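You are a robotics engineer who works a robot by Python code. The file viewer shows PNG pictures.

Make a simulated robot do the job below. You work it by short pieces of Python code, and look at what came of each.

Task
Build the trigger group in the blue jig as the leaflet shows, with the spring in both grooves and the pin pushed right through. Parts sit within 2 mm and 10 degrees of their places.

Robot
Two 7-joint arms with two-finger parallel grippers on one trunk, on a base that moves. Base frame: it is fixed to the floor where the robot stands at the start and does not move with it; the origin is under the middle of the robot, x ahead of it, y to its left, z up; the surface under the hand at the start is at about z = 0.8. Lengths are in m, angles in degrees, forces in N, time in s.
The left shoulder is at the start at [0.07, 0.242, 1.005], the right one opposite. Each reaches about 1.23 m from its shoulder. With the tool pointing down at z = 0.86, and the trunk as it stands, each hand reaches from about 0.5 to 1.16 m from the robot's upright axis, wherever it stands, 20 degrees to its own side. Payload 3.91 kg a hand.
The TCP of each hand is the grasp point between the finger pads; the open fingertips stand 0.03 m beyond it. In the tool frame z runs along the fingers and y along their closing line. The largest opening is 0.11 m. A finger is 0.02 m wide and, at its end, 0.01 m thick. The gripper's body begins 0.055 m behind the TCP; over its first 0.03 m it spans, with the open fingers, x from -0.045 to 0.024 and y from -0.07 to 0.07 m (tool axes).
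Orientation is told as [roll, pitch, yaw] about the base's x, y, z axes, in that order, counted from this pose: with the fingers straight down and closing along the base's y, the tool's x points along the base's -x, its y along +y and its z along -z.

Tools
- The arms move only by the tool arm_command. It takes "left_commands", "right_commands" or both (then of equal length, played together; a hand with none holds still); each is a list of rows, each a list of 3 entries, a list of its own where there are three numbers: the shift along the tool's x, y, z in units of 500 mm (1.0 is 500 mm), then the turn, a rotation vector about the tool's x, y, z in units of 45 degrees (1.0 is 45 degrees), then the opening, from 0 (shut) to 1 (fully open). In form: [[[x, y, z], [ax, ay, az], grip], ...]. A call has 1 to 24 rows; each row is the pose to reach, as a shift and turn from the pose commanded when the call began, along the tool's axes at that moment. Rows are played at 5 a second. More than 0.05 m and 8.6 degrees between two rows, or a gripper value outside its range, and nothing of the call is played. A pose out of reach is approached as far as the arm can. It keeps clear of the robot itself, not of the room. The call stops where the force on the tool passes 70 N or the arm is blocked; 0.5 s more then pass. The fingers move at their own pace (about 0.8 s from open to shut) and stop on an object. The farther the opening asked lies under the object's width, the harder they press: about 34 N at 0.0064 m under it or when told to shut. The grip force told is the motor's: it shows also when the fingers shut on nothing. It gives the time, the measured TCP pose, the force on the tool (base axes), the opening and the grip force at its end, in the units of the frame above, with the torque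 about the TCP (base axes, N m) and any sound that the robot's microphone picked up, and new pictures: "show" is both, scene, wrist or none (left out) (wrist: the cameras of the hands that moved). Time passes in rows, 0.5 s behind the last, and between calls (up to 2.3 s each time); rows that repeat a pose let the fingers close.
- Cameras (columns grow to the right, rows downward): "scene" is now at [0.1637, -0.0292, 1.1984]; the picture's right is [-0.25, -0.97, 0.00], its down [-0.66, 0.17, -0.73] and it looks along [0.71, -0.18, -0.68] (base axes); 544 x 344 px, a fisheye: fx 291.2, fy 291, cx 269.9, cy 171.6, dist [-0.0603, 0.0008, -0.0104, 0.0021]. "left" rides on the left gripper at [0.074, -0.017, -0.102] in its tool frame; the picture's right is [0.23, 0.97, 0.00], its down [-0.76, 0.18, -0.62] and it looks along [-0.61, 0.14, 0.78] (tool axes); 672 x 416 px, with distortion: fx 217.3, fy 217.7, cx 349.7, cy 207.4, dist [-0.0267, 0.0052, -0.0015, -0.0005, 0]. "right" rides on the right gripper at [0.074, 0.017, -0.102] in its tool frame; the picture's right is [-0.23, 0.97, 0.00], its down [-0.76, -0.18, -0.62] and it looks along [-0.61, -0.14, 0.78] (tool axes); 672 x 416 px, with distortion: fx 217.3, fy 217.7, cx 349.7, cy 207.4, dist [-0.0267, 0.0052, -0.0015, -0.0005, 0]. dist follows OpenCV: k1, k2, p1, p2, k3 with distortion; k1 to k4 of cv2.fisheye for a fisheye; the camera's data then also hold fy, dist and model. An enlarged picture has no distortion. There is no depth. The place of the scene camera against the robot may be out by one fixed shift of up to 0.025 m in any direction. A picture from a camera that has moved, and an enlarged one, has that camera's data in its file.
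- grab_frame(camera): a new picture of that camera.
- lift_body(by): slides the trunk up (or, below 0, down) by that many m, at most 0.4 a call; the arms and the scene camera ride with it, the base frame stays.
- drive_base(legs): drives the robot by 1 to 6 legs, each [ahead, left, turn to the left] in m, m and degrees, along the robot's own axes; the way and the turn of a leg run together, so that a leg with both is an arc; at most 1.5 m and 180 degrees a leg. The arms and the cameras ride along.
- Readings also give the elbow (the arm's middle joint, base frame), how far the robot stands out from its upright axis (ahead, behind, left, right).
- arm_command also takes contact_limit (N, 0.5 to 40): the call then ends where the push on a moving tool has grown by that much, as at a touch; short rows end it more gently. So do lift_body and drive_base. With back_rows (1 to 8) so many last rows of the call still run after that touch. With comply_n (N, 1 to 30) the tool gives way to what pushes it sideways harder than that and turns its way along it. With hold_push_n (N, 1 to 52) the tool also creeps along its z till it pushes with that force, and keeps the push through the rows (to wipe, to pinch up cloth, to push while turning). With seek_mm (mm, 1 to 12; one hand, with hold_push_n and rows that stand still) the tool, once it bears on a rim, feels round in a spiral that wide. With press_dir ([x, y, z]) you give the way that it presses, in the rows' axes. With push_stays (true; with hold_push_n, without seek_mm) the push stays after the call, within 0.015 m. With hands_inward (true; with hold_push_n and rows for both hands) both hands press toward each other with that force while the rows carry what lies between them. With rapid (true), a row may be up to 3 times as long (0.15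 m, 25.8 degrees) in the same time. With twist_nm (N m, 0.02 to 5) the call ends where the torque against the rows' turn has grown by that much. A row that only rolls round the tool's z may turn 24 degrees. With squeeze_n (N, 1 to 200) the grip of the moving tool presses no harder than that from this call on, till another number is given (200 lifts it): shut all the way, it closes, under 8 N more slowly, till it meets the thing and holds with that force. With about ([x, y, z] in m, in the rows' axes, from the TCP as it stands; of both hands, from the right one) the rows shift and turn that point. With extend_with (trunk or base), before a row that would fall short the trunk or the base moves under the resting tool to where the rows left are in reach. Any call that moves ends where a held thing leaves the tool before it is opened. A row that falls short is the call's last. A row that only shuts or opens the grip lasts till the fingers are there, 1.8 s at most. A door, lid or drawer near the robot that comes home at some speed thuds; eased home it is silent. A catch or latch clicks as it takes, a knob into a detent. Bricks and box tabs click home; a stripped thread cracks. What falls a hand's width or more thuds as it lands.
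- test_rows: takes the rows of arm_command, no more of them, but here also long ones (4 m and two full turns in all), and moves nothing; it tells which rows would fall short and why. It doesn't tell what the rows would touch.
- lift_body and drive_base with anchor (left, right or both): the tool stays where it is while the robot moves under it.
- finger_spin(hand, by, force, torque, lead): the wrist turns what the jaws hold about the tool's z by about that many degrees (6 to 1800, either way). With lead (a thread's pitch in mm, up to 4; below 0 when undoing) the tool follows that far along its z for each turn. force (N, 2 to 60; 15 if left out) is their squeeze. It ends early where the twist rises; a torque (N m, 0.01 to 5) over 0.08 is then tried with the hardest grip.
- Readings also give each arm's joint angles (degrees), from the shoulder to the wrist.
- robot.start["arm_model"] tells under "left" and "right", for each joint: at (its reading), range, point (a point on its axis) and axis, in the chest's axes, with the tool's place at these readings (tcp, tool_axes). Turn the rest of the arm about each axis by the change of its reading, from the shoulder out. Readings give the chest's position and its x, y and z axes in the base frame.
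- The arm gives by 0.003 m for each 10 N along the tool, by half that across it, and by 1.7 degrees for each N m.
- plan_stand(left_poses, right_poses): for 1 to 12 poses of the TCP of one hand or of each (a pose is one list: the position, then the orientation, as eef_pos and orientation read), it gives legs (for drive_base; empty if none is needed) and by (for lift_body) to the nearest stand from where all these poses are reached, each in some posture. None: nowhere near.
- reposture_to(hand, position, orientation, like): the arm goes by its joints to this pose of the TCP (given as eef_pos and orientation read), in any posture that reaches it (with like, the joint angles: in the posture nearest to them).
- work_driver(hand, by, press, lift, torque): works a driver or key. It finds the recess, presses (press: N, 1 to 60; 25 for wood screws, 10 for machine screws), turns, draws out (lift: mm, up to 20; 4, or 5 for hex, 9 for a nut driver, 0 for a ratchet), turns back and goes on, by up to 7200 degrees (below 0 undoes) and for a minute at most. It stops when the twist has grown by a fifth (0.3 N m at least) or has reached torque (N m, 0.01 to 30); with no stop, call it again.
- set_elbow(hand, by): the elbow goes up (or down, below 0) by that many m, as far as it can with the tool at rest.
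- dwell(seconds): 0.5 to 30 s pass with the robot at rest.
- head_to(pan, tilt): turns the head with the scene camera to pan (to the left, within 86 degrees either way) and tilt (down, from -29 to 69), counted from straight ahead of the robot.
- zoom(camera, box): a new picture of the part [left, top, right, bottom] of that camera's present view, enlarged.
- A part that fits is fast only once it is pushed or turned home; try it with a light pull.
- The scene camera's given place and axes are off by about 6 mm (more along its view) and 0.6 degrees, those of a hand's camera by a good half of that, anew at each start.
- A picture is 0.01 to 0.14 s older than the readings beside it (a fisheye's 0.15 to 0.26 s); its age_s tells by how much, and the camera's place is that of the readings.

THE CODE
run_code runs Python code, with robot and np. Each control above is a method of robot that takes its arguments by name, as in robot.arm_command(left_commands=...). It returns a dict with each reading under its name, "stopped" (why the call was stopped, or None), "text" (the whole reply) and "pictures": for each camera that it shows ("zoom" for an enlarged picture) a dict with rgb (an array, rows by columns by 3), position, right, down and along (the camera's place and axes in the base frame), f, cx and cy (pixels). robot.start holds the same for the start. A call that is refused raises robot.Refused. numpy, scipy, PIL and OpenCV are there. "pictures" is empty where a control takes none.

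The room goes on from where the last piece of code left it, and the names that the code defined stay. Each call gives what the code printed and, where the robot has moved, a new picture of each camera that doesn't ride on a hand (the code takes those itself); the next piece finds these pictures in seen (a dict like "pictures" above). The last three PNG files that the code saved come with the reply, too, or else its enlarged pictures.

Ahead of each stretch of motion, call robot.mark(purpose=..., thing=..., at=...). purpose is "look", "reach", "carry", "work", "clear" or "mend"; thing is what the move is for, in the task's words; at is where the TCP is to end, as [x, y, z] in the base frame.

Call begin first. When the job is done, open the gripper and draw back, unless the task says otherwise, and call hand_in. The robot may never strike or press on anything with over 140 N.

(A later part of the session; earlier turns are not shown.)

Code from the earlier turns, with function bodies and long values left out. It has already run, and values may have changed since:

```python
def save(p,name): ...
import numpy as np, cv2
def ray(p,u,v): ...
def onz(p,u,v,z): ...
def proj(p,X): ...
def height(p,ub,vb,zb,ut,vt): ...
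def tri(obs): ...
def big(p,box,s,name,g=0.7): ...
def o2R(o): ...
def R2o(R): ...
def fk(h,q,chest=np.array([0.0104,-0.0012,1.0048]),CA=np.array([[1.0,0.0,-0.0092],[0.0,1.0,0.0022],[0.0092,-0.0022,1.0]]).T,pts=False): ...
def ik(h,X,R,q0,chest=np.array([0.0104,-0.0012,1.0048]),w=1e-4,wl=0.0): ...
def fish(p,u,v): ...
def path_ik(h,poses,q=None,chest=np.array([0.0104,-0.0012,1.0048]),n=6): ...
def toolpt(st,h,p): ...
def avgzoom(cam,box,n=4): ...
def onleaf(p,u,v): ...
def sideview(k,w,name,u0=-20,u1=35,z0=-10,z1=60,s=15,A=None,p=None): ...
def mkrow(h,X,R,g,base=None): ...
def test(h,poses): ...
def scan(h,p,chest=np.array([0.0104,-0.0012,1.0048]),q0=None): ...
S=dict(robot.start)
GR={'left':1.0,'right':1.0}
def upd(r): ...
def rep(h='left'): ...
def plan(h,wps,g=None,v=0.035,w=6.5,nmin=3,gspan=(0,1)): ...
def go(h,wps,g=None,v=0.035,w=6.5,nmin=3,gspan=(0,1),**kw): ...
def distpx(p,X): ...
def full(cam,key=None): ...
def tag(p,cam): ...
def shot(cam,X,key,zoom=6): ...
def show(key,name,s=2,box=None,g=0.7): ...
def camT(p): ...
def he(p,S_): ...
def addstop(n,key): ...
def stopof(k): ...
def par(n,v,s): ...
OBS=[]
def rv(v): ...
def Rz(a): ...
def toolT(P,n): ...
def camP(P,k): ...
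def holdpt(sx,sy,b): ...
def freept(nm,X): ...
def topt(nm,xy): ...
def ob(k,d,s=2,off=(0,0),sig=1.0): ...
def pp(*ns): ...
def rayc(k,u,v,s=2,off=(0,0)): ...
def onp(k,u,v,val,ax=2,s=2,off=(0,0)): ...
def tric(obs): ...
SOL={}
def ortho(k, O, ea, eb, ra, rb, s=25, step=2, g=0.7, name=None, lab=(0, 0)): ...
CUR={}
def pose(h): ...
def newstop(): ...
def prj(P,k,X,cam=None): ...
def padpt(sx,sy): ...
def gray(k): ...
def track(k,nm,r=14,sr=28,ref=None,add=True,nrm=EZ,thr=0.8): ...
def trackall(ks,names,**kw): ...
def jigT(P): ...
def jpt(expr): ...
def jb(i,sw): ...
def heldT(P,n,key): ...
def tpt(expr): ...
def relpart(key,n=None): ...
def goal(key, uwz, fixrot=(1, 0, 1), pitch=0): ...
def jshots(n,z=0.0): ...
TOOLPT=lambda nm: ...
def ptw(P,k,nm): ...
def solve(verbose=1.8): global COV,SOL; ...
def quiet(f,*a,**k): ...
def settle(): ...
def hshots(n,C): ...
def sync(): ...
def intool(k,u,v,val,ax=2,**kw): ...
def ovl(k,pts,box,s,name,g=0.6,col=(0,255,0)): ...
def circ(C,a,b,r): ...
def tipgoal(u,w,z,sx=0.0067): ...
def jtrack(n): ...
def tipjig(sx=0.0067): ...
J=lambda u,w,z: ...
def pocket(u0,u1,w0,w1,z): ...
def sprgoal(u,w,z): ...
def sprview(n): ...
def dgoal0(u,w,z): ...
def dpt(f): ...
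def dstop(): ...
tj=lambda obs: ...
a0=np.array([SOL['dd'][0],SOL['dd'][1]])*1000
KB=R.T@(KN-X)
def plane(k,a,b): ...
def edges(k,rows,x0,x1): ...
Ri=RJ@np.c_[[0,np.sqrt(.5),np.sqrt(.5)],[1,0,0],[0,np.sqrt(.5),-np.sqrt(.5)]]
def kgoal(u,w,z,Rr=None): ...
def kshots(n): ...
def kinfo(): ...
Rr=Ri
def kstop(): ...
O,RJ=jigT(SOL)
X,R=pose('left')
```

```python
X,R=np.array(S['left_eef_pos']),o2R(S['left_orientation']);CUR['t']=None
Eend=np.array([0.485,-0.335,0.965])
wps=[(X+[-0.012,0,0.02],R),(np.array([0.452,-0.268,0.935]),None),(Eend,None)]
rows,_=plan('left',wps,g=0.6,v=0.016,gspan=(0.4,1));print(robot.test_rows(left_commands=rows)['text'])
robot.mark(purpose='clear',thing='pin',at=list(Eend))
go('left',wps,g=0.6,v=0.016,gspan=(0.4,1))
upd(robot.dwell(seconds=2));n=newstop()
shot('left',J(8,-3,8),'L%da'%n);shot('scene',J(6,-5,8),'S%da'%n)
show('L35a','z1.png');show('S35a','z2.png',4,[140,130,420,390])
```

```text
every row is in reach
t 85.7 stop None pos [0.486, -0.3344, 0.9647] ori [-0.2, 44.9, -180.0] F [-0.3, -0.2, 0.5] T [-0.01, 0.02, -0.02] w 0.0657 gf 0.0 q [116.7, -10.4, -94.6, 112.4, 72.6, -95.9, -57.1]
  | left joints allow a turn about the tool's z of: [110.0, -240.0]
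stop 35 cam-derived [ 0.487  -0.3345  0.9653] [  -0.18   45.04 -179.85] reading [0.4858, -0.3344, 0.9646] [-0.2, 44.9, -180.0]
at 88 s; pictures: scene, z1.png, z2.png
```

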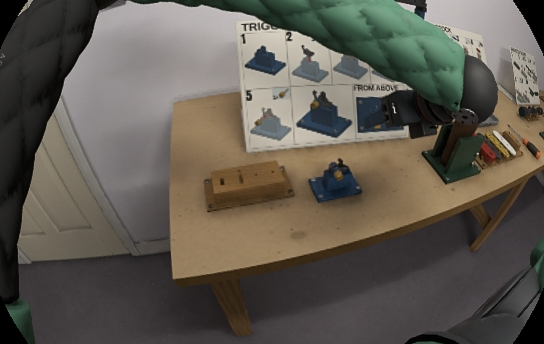

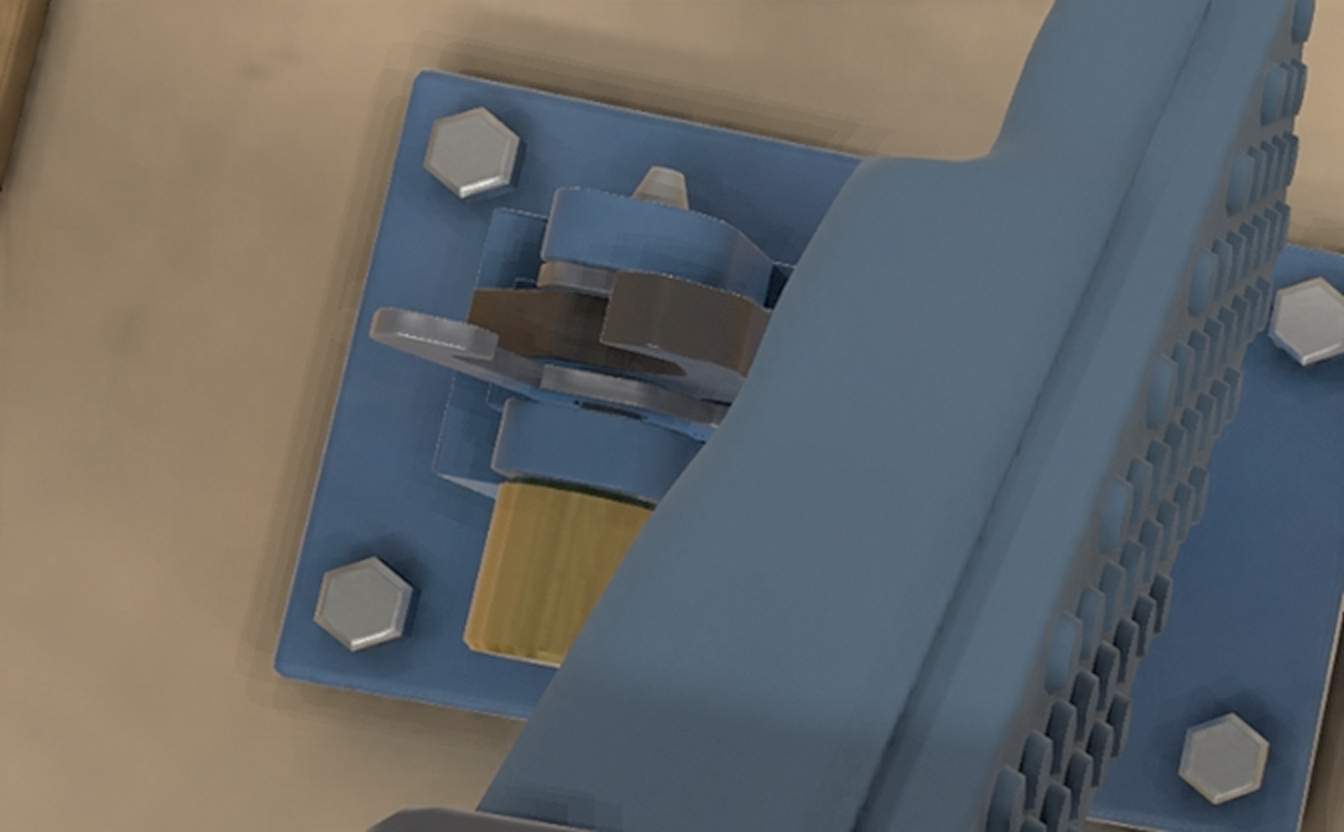

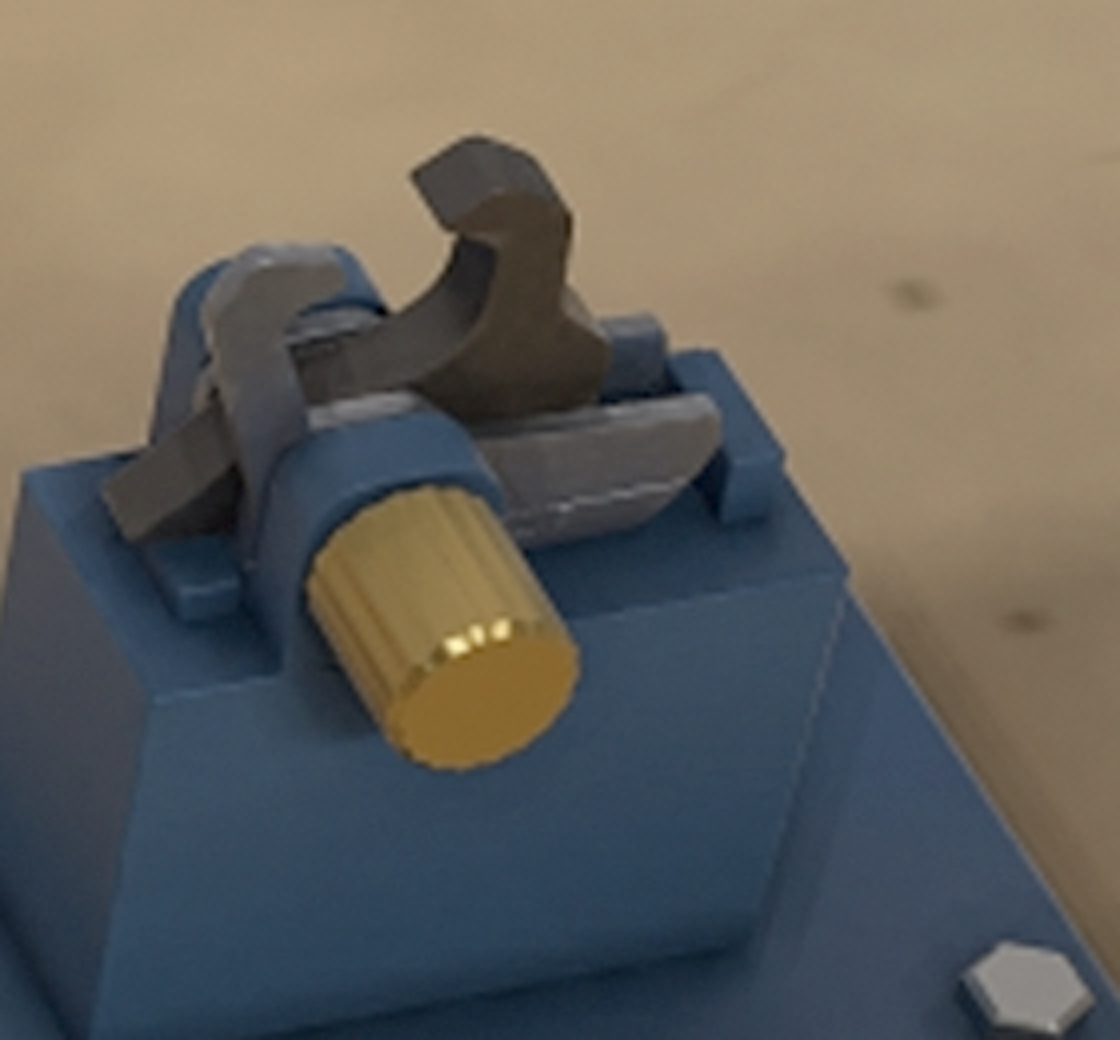

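```python
upd(robot.arm_command(left_commands=[[[0,0,0],[0,0,0],1.0]]));GR['left']=1.0;rep()
n=settle();shot('left',J(14,-3,8),'L%da'%n);shot('scene',J(6,-5,8),'S%da'%n)
show('L36a','z1.png')
ob('L35a',{'jbFf':(471,151),'jbFn':(361,603),'jbRn':(1225,759),'jbRf':(1312,321),'jFf':(495,208),'jFn':(434,472)})
quiet(trackall,['S35a','S36a'],['jFf','jFn','jRn','jFfb','jFnb','jRnb','jbFf','jbFn','jbRn'],thr=0.95,sr=10)
solve(2.8);O,RJ=jigT(SOL);kw=(4,(140,130))
N=[tj([('S35a',131,543,*kw),('L35a',466,345)]),tj([('S35a',99,492,*kw),('L35a',474,289)])]
Hk=[tj([('S35a',446,229,*kw),('L35a',601,340)]),tj([('S35a',409,175,*kw),('L35a',615,271)])]
print(N,Hk)
n_=N[1][0];h_=Hk[1][0];b0=np.array([3.8,20.1])
ang=np.arctan2(*(h_-n_)[[2,0]])-np.arctan2(*(b0-a0)[::-1]);Rr=np.array([[np.cos(ang),-np.sin(ang)],[np.sin(ang),np.cos(ang)]])
print('lever tail-up angle',np.degrees(ang),'hole at',((n_+h_)/2)[[0,2]]+Rr@([-0.15,0]-(a0+b0)/2))
c,d=rayc('L35a',667,169);ct=RJ.T@(c-O);dt=RJ.T@d;print('pin tip',(ct+dt*(0.011-ct[2])/dt[2])*1000)
print('knob end',tj([('S35a',486,703,*kw),('S35a',486.01,703,*kw)]) if 0 else (lambda c,d:(c+d*(-0.0252-c[1])/d[1])*1000)(RJ.T@(rayc('S35a',486,703,*kw)[0]-O),RJ.T@rayc('S35a',486,703,*kw)[1]))
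```

```text
t 88.7 stop None pos [0.4858, -0.3349, 0.9645] ori [0.3, 45.0, -179.7] F [0.2, 1.3, 0.3] T [0.01, -0.01, 0.02] w 0.1099 gf 0.1 q [116.7, -10.4, -94.6, 112.5, 72.4, -95.8, -56.8]
  | left joints allow a turn about the tool's z of: [110.0, -240.0]
settled F [-0.3, 0.8, -0.2] w 0.1099 gf 0.0
stop 36 cam-derived [ 0.4876 -0.3343  0.9651] [   0.26   45.12 -179.58] reading [0.4858, -0.3349, 0.9645] [0.3, 45.0, -179.7]
rms 0.61 n 723
[(array([-14.  ,  -1.15,   4.58]), [0.18, 0.18]), (array([-14.34,   3.51,   4.97]), [0.09, 0.09])] [(array([ 3.81, -1.99, 28.95]), [0.23, 0.23]), (array([ 3.64,  3.31, 29.07]), [0.15, 0.15])]
lever tail-up angle -0.7511533188094336 hole at [-0.5953  8.9938]
pin tip [-0.0768 15.2798 11.    ]
knob end [ -0.1427 -25.2      9.1924]
at 89 s; pictures: scene, z1.png
```

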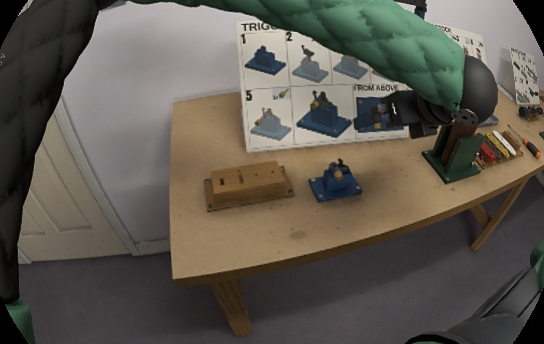

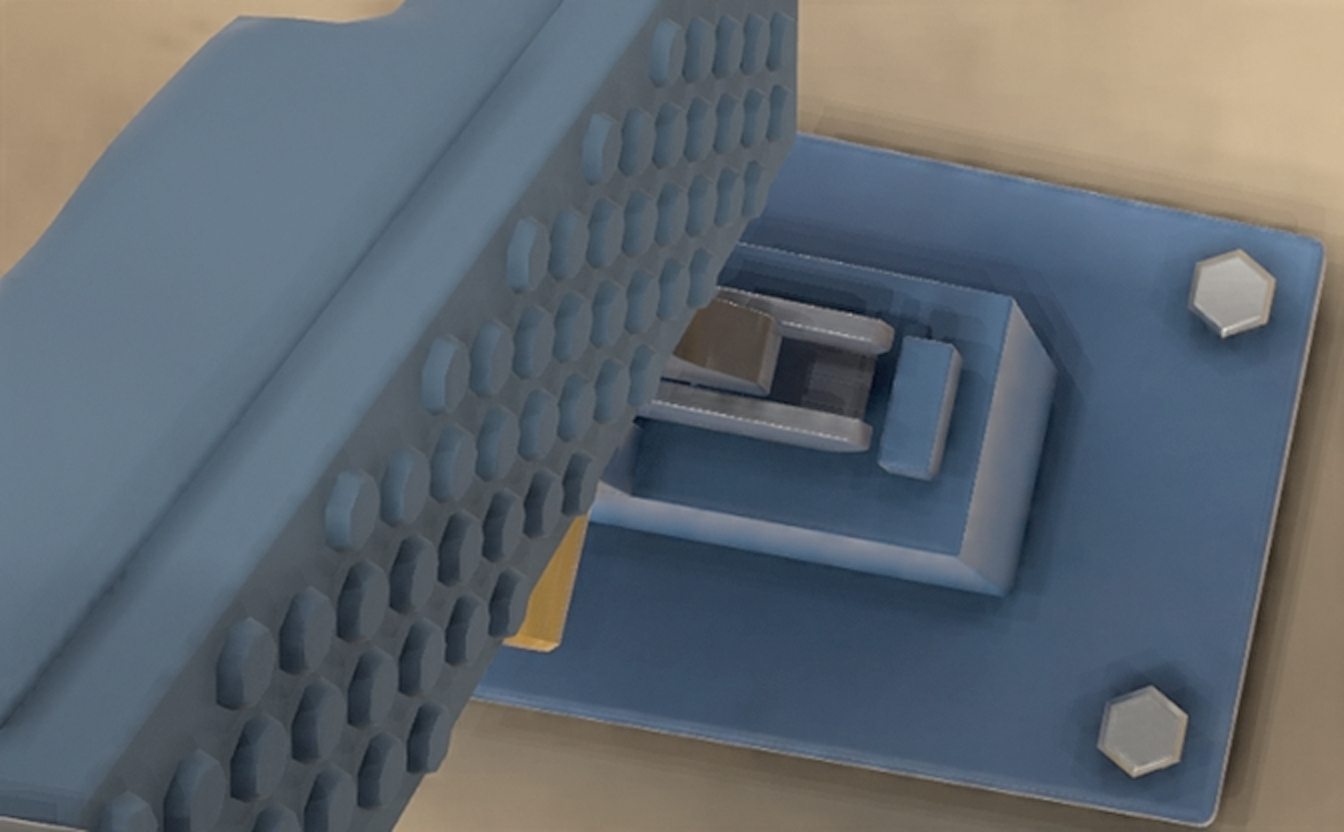

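```python
show('L36a','z1.png',8,[320,125,470,240],g=0.45)
a=gray('S35a');b=gray('S36a');print('change in scene zoom',cv2.phaseCorrelate(a[230:340,200:300].copy(),b[230:340,200:300].copy())[0],cv2.phaseCorrelate(a[330:440,300:420].copy(),b[330:440,300:420].copy())[0])
r=robot.zoom(camera='scene',box=[190,10,530,230]);save(r['pictures']['zoom'],'z2.png')
```

```text
change in scene zoom (-0.0354291568111762, -0.047945095731911636) (0.024254868885329017, -0.0023158122573718742)
at 89 s; pictures: z1.png, z2.png
```

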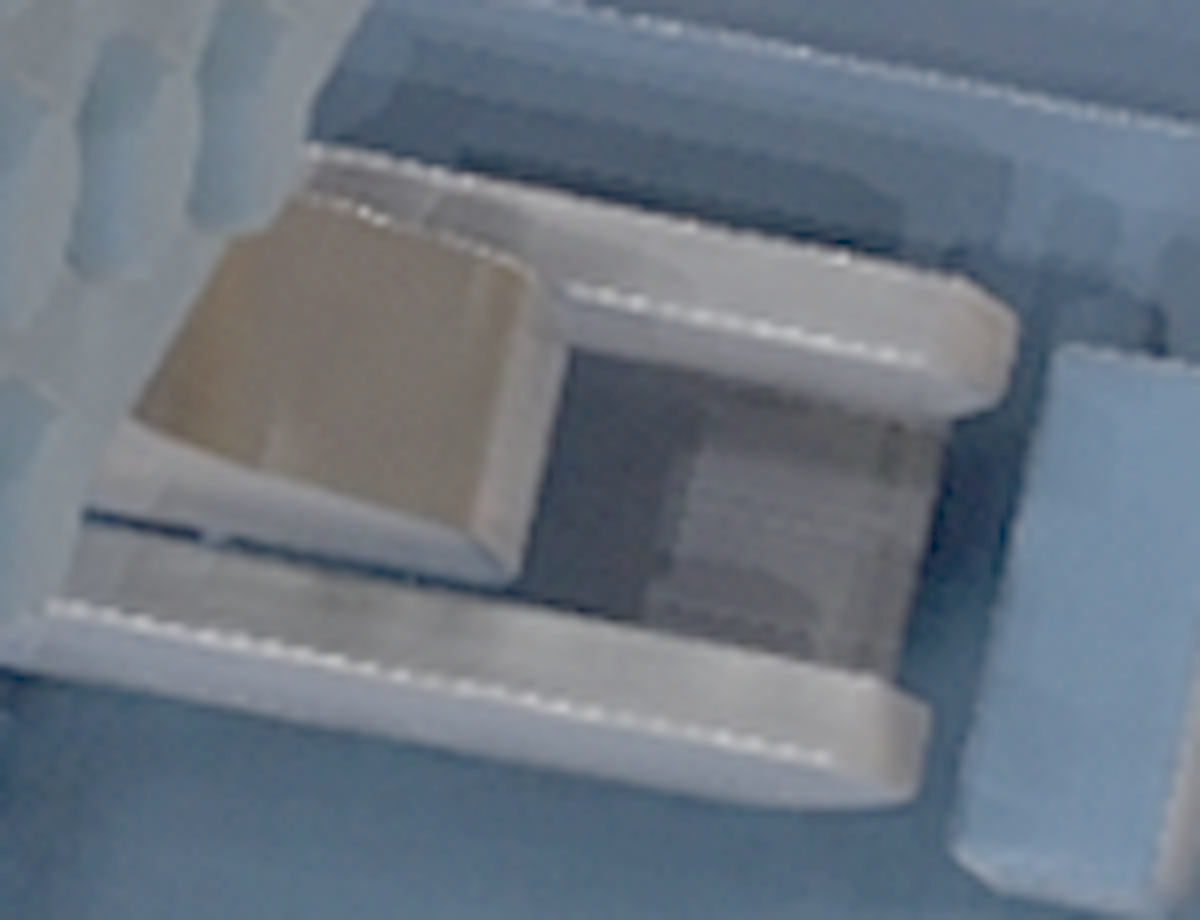

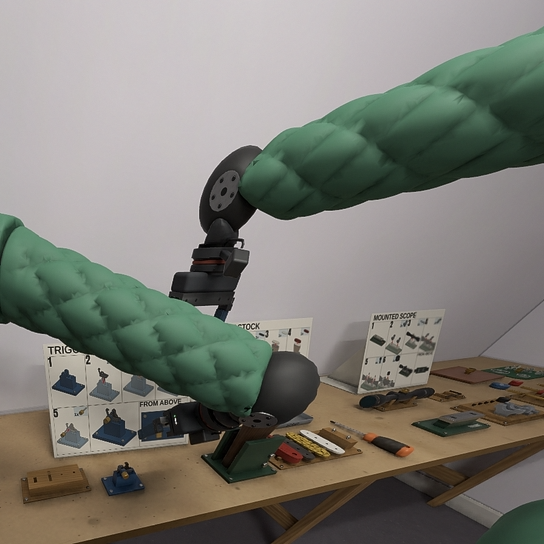

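Request:
hand_in()

```text
Handed in.
```

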